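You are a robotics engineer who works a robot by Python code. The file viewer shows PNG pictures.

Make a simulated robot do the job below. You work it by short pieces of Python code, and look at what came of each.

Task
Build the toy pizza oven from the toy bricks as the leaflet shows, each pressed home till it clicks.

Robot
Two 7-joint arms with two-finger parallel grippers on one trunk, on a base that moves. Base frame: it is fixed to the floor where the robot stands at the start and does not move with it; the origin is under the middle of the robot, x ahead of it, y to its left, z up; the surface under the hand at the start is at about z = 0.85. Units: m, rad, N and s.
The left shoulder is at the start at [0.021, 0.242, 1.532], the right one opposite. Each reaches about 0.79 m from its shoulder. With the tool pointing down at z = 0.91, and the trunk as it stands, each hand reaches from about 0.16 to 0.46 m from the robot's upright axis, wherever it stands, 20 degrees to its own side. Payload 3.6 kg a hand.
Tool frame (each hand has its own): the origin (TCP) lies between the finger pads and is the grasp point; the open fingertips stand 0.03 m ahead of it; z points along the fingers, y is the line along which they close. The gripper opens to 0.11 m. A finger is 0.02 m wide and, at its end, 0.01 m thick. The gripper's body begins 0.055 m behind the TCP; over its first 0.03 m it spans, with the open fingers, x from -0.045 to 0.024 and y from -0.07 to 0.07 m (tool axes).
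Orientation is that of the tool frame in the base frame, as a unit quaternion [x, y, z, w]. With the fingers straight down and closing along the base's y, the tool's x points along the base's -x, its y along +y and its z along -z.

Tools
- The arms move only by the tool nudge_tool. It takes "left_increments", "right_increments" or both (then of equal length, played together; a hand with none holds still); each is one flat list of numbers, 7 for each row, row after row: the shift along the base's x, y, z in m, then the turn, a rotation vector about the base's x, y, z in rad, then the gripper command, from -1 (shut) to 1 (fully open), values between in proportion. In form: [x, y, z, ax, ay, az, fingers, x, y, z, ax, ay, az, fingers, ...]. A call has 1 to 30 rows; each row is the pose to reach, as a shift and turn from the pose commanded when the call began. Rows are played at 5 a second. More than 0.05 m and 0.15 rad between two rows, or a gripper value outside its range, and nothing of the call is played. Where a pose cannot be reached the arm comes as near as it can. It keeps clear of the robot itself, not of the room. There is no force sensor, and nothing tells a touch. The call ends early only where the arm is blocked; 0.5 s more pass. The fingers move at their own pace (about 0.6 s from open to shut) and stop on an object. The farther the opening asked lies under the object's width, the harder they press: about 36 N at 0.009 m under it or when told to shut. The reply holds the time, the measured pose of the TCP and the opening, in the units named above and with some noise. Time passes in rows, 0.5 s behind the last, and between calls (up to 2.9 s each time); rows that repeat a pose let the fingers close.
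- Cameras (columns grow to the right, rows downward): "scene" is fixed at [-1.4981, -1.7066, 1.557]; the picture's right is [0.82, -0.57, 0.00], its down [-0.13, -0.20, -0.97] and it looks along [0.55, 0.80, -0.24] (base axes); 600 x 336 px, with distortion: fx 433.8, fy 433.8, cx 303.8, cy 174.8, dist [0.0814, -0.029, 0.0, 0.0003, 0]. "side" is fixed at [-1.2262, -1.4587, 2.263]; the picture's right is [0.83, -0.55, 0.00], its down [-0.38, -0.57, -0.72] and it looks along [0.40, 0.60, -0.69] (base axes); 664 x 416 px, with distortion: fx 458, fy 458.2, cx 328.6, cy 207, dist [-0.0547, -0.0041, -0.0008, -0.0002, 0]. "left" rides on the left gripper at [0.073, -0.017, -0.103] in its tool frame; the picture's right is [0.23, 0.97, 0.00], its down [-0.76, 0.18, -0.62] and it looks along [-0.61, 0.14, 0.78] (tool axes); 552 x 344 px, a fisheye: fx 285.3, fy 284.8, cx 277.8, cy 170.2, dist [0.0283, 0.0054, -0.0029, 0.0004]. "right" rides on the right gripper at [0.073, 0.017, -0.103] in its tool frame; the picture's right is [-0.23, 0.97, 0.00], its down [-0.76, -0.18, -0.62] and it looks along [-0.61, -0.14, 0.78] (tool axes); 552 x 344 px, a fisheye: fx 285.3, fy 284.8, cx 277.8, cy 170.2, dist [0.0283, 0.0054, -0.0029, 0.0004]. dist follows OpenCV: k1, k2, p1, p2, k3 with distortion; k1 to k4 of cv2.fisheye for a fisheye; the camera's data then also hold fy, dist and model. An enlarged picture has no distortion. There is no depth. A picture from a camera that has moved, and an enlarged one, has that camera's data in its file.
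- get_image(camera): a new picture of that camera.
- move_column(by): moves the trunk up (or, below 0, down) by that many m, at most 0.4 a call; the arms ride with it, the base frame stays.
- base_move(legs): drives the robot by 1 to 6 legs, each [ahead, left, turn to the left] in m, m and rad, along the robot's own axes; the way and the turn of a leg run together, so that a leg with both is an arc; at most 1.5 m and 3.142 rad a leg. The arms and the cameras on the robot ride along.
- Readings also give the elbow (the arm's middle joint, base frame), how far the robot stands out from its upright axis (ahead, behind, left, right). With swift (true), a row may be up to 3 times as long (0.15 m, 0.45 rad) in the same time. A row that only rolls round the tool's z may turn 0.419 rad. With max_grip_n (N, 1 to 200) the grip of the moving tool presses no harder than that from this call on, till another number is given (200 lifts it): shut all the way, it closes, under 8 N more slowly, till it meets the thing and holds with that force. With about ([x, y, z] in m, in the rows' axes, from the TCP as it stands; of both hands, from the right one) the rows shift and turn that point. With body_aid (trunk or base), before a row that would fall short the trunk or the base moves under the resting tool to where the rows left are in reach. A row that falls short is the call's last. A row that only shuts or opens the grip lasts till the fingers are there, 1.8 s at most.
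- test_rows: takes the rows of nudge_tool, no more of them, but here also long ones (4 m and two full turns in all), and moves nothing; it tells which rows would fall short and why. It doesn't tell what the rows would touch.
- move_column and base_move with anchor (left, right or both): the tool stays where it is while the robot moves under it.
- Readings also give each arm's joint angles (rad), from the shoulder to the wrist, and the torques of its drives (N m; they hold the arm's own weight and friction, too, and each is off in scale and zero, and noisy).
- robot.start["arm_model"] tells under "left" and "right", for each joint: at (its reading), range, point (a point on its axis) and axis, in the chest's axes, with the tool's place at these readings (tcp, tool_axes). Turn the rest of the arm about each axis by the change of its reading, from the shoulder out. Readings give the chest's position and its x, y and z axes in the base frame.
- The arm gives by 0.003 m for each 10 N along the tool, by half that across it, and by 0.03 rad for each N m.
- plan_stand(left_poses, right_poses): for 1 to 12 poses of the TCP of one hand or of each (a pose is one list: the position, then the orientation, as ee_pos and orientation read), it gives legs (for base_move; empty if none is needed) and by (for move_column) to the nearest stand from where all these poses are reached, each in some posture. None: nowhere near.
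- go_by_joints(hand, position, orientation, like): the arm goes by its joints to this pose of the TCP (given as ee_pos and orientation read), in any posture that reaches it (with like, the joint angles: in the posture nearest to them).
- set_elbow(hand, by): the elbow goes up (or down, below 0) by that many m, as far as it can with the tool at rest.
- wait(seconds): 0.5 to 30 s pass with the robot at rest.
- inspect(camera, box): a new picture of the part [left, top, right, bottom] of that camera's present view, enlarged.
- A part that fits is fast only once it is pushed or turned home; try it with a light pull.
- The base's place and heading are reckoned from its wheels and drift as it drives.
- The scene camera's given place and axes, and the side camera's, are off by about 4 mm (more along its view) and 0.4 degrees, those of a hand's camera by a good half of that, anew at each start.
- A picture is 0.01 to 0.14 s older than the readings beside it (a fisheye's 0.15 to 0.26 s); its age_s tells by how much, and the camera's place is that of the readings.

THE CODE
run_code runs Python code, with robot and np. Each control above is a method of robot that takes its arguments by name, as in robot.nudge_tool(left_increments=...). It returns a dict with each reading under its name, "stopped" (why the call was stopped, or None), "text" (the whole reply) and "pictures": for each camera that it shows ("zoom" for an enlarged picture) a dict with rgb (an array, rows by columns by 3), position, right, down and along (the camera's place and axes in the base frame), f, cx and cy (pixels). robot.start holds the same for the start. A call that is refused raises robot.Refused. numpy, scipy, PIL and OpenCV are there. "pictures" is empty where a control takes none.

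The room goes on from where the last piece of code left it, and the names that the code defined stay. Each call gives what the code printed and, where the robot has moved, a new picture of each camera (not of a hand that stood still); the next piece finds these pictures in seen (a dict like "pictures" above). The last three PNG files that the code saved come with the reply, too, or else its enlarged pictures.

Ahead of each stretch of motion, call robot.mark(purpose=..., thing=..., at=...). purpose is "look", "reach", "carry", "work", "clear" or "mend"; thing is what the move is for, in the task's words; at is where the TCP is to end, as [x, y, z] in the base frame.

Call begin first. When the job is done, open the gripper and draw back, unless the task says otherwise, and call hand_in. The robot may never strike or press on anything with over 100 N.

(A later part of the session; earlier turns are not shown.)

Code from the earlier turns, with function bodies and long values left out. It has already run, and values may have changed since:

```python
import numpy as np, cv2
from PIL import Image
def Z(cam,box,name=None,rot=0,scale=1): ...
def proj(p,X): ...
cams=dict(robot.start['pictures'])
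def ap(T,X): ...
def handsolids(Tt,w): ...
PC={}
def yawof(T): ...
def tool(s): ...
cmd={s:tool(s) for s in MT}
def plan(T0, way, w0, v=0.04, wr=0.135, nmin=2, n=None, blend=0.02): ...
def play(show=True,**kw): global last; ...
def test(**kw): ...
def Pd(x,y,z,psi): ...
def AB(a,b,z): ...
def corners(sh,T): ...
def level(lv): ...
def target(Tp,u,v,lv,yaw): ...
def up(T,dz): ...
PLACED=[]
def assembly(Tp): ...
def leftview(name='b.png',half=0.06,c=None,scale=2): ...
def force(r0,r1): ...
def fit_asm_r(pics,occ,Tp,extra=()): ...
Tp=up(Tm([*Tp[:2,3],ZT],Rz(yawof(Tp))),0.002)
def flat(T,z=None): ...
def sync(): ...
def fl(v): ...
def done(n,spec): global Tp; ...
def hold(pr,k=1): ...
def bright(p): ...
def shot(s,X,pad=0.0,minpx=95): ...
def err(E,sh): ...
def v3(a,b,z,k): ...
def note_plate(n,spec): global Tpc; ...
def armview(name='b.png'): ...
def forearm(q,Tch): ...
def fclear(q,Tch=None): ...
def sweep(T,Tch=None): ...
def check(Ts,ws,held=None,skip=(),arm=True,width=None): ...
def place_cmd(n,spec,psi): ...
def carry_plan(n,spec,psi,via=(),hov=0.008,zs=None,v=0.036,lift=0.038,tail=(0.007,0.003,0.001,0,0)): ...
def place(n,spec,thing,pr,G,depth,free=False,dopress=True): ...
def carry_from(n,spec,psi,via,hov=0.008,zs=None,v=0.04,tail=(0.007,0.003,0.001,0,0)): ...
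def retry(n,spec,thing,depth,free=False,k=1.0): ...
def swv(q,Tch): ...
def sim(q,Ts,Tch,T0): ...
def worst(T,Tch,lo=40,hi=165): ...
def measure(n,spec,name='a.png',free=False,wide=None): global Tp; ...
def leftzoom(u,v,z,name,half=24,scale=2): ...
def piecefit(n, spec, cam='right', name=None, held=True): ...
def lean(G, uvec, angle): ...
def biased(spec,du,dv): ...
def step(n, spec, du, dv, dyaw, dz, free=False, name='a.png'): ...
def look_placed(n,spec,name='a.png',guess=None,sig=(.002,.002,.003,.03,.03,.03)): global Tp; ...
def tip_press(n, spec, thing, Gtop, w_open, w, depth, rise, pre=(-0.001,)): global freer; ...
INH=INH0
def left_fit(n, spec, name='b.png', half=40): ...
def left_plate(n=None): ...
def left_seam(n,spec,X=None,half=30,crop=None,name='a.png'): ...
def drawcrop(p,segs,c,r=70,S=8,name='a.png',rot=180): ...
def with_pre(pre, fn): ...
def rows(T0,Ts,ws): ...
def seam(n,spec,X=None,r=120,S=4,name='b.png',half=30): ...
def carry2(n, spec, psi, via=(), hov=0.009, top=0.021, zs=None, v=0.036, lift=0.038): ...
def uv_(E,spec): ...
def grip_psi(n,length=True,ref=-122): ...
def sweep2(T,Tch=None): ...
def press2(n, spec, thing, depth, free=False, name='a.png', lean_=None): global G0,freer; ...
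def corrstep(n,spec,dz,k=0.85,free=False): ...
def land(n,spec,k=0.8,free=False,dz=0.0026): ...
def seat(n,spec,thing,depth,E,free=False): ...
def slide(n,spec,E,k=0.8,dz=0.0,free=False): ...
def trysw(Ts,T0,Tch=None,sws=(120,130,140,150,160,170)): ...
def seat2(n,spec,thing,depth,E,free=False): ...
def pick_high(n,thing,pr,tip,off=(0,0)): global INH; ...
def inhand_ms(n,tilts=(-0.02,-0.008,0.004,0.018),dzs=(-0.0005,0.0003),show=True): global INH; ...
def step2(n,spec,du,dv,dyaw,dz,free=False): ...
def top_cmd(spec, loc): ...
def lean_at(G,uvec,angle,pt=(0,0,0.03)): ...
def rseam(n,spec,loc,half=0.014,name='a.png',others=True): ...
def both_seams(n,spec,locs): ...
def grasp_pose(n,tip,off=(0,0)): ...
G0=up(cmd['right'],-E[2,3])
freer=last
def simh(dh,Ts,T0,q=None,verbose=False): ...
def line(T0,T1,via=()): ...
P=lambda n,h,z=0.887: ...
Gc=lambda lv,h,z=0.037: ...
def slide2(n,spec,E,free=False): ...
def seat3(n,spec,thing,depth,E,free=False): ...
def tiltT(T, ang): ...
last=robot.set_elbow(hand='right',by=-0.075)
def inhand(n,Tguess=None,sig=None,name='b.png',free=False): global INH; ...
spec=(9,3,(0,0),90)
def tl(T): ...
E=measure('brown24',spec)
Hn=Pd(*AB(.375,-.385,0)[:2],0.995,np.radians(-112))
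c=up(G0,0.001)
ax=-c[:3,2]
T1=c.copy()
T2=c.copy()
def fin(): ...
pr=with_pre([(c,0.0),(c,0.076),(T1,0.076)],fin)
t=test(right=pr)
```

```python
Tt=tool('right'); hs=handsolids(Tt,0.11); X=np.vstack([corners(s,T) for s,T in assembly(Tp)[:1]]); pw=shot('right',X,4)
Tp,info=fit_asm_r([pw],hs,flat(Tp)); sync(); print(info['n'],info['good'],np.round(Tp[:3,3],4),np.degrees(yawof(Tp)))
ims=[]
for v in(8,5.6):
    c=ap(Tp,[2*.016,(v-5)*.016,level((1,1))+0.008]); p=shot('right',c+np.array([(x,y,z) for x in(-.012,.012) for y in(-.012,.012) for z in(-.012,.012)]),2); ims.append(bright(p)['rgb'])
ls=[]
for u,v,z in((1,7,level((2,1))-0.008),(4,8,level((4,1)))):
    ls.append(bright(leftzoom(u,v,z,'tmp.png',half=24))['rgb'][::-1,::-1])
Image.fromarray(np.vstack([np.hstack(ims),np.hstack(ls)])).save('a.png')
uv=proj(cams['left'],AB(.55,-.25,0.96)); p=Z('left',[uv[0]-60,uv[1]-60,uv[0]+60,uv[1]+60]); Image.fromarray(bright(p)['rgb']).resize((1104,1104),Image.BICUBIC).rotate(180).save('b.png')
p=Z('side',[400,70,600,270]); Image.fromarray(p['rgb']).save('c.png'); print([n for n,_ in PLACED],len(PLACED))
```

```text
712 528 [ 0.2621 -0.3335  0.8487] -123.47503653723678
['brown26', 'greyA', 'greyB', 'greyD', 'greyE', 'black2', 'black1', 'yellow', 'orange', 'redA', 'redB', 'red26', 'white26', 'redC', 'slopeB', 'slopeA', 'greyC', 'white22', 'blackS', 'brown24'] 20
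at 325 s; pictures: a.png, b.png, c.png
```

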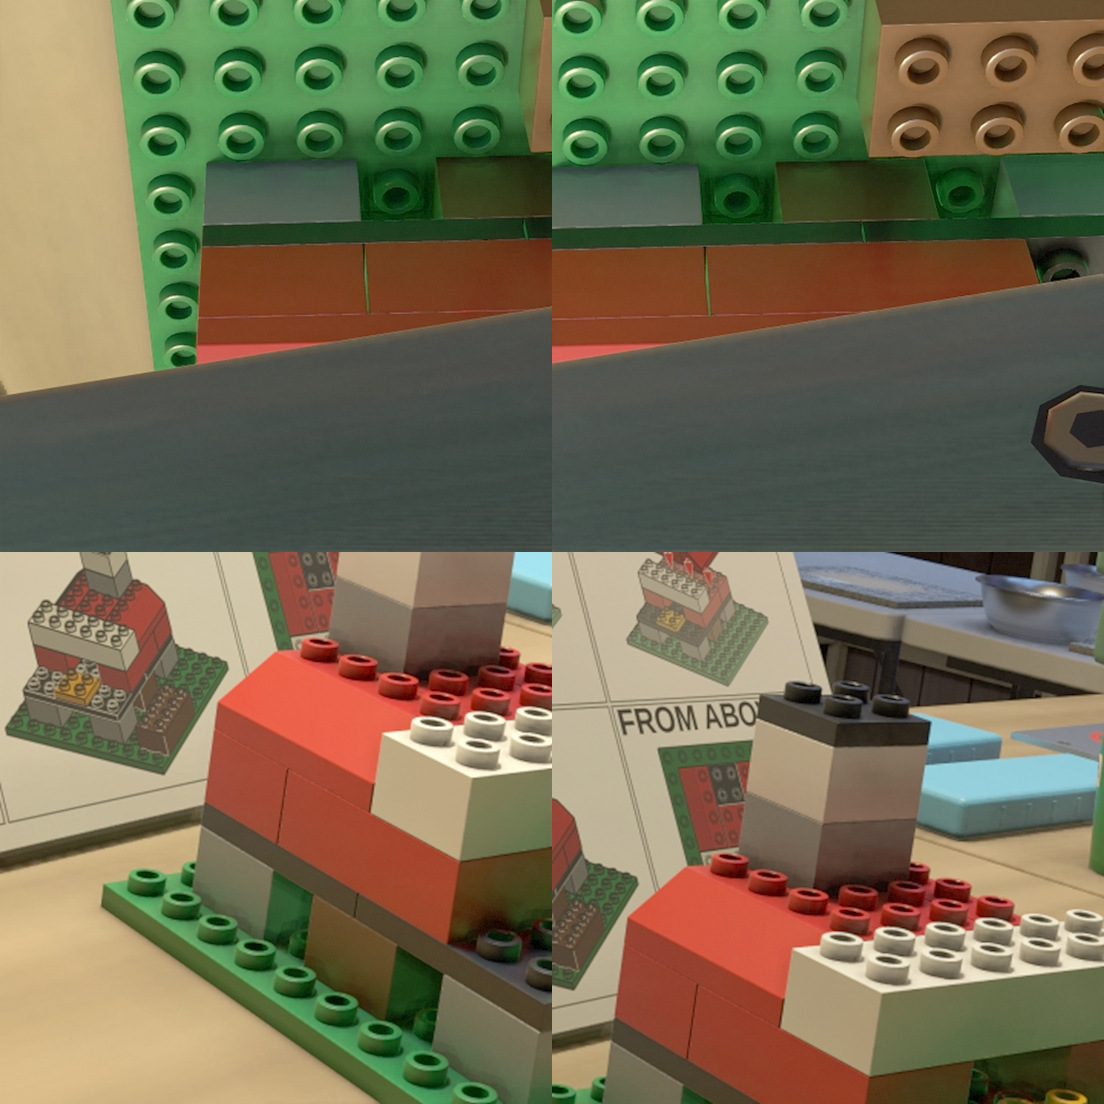

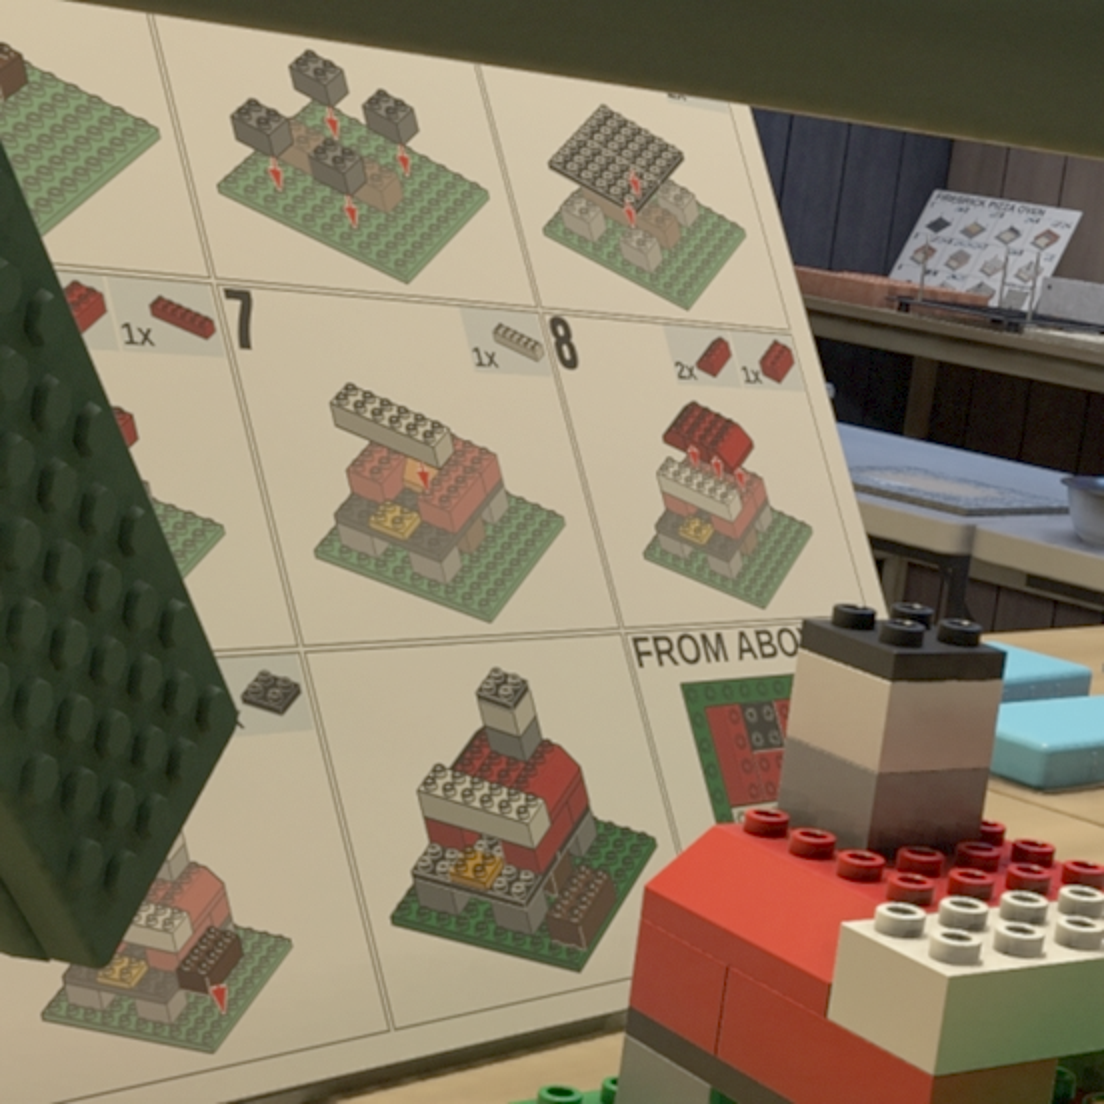

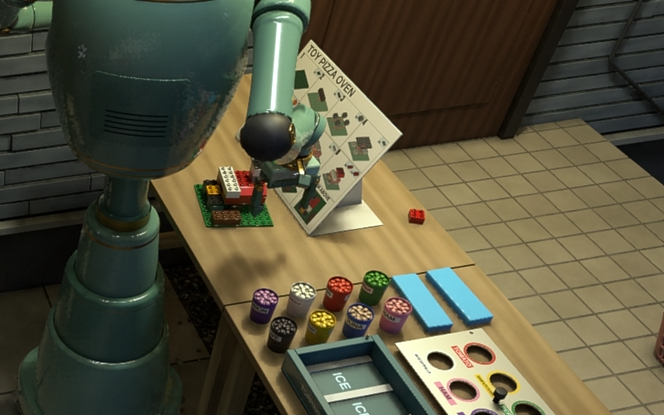

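Request:
hand_in()

```text
Handed in.
```

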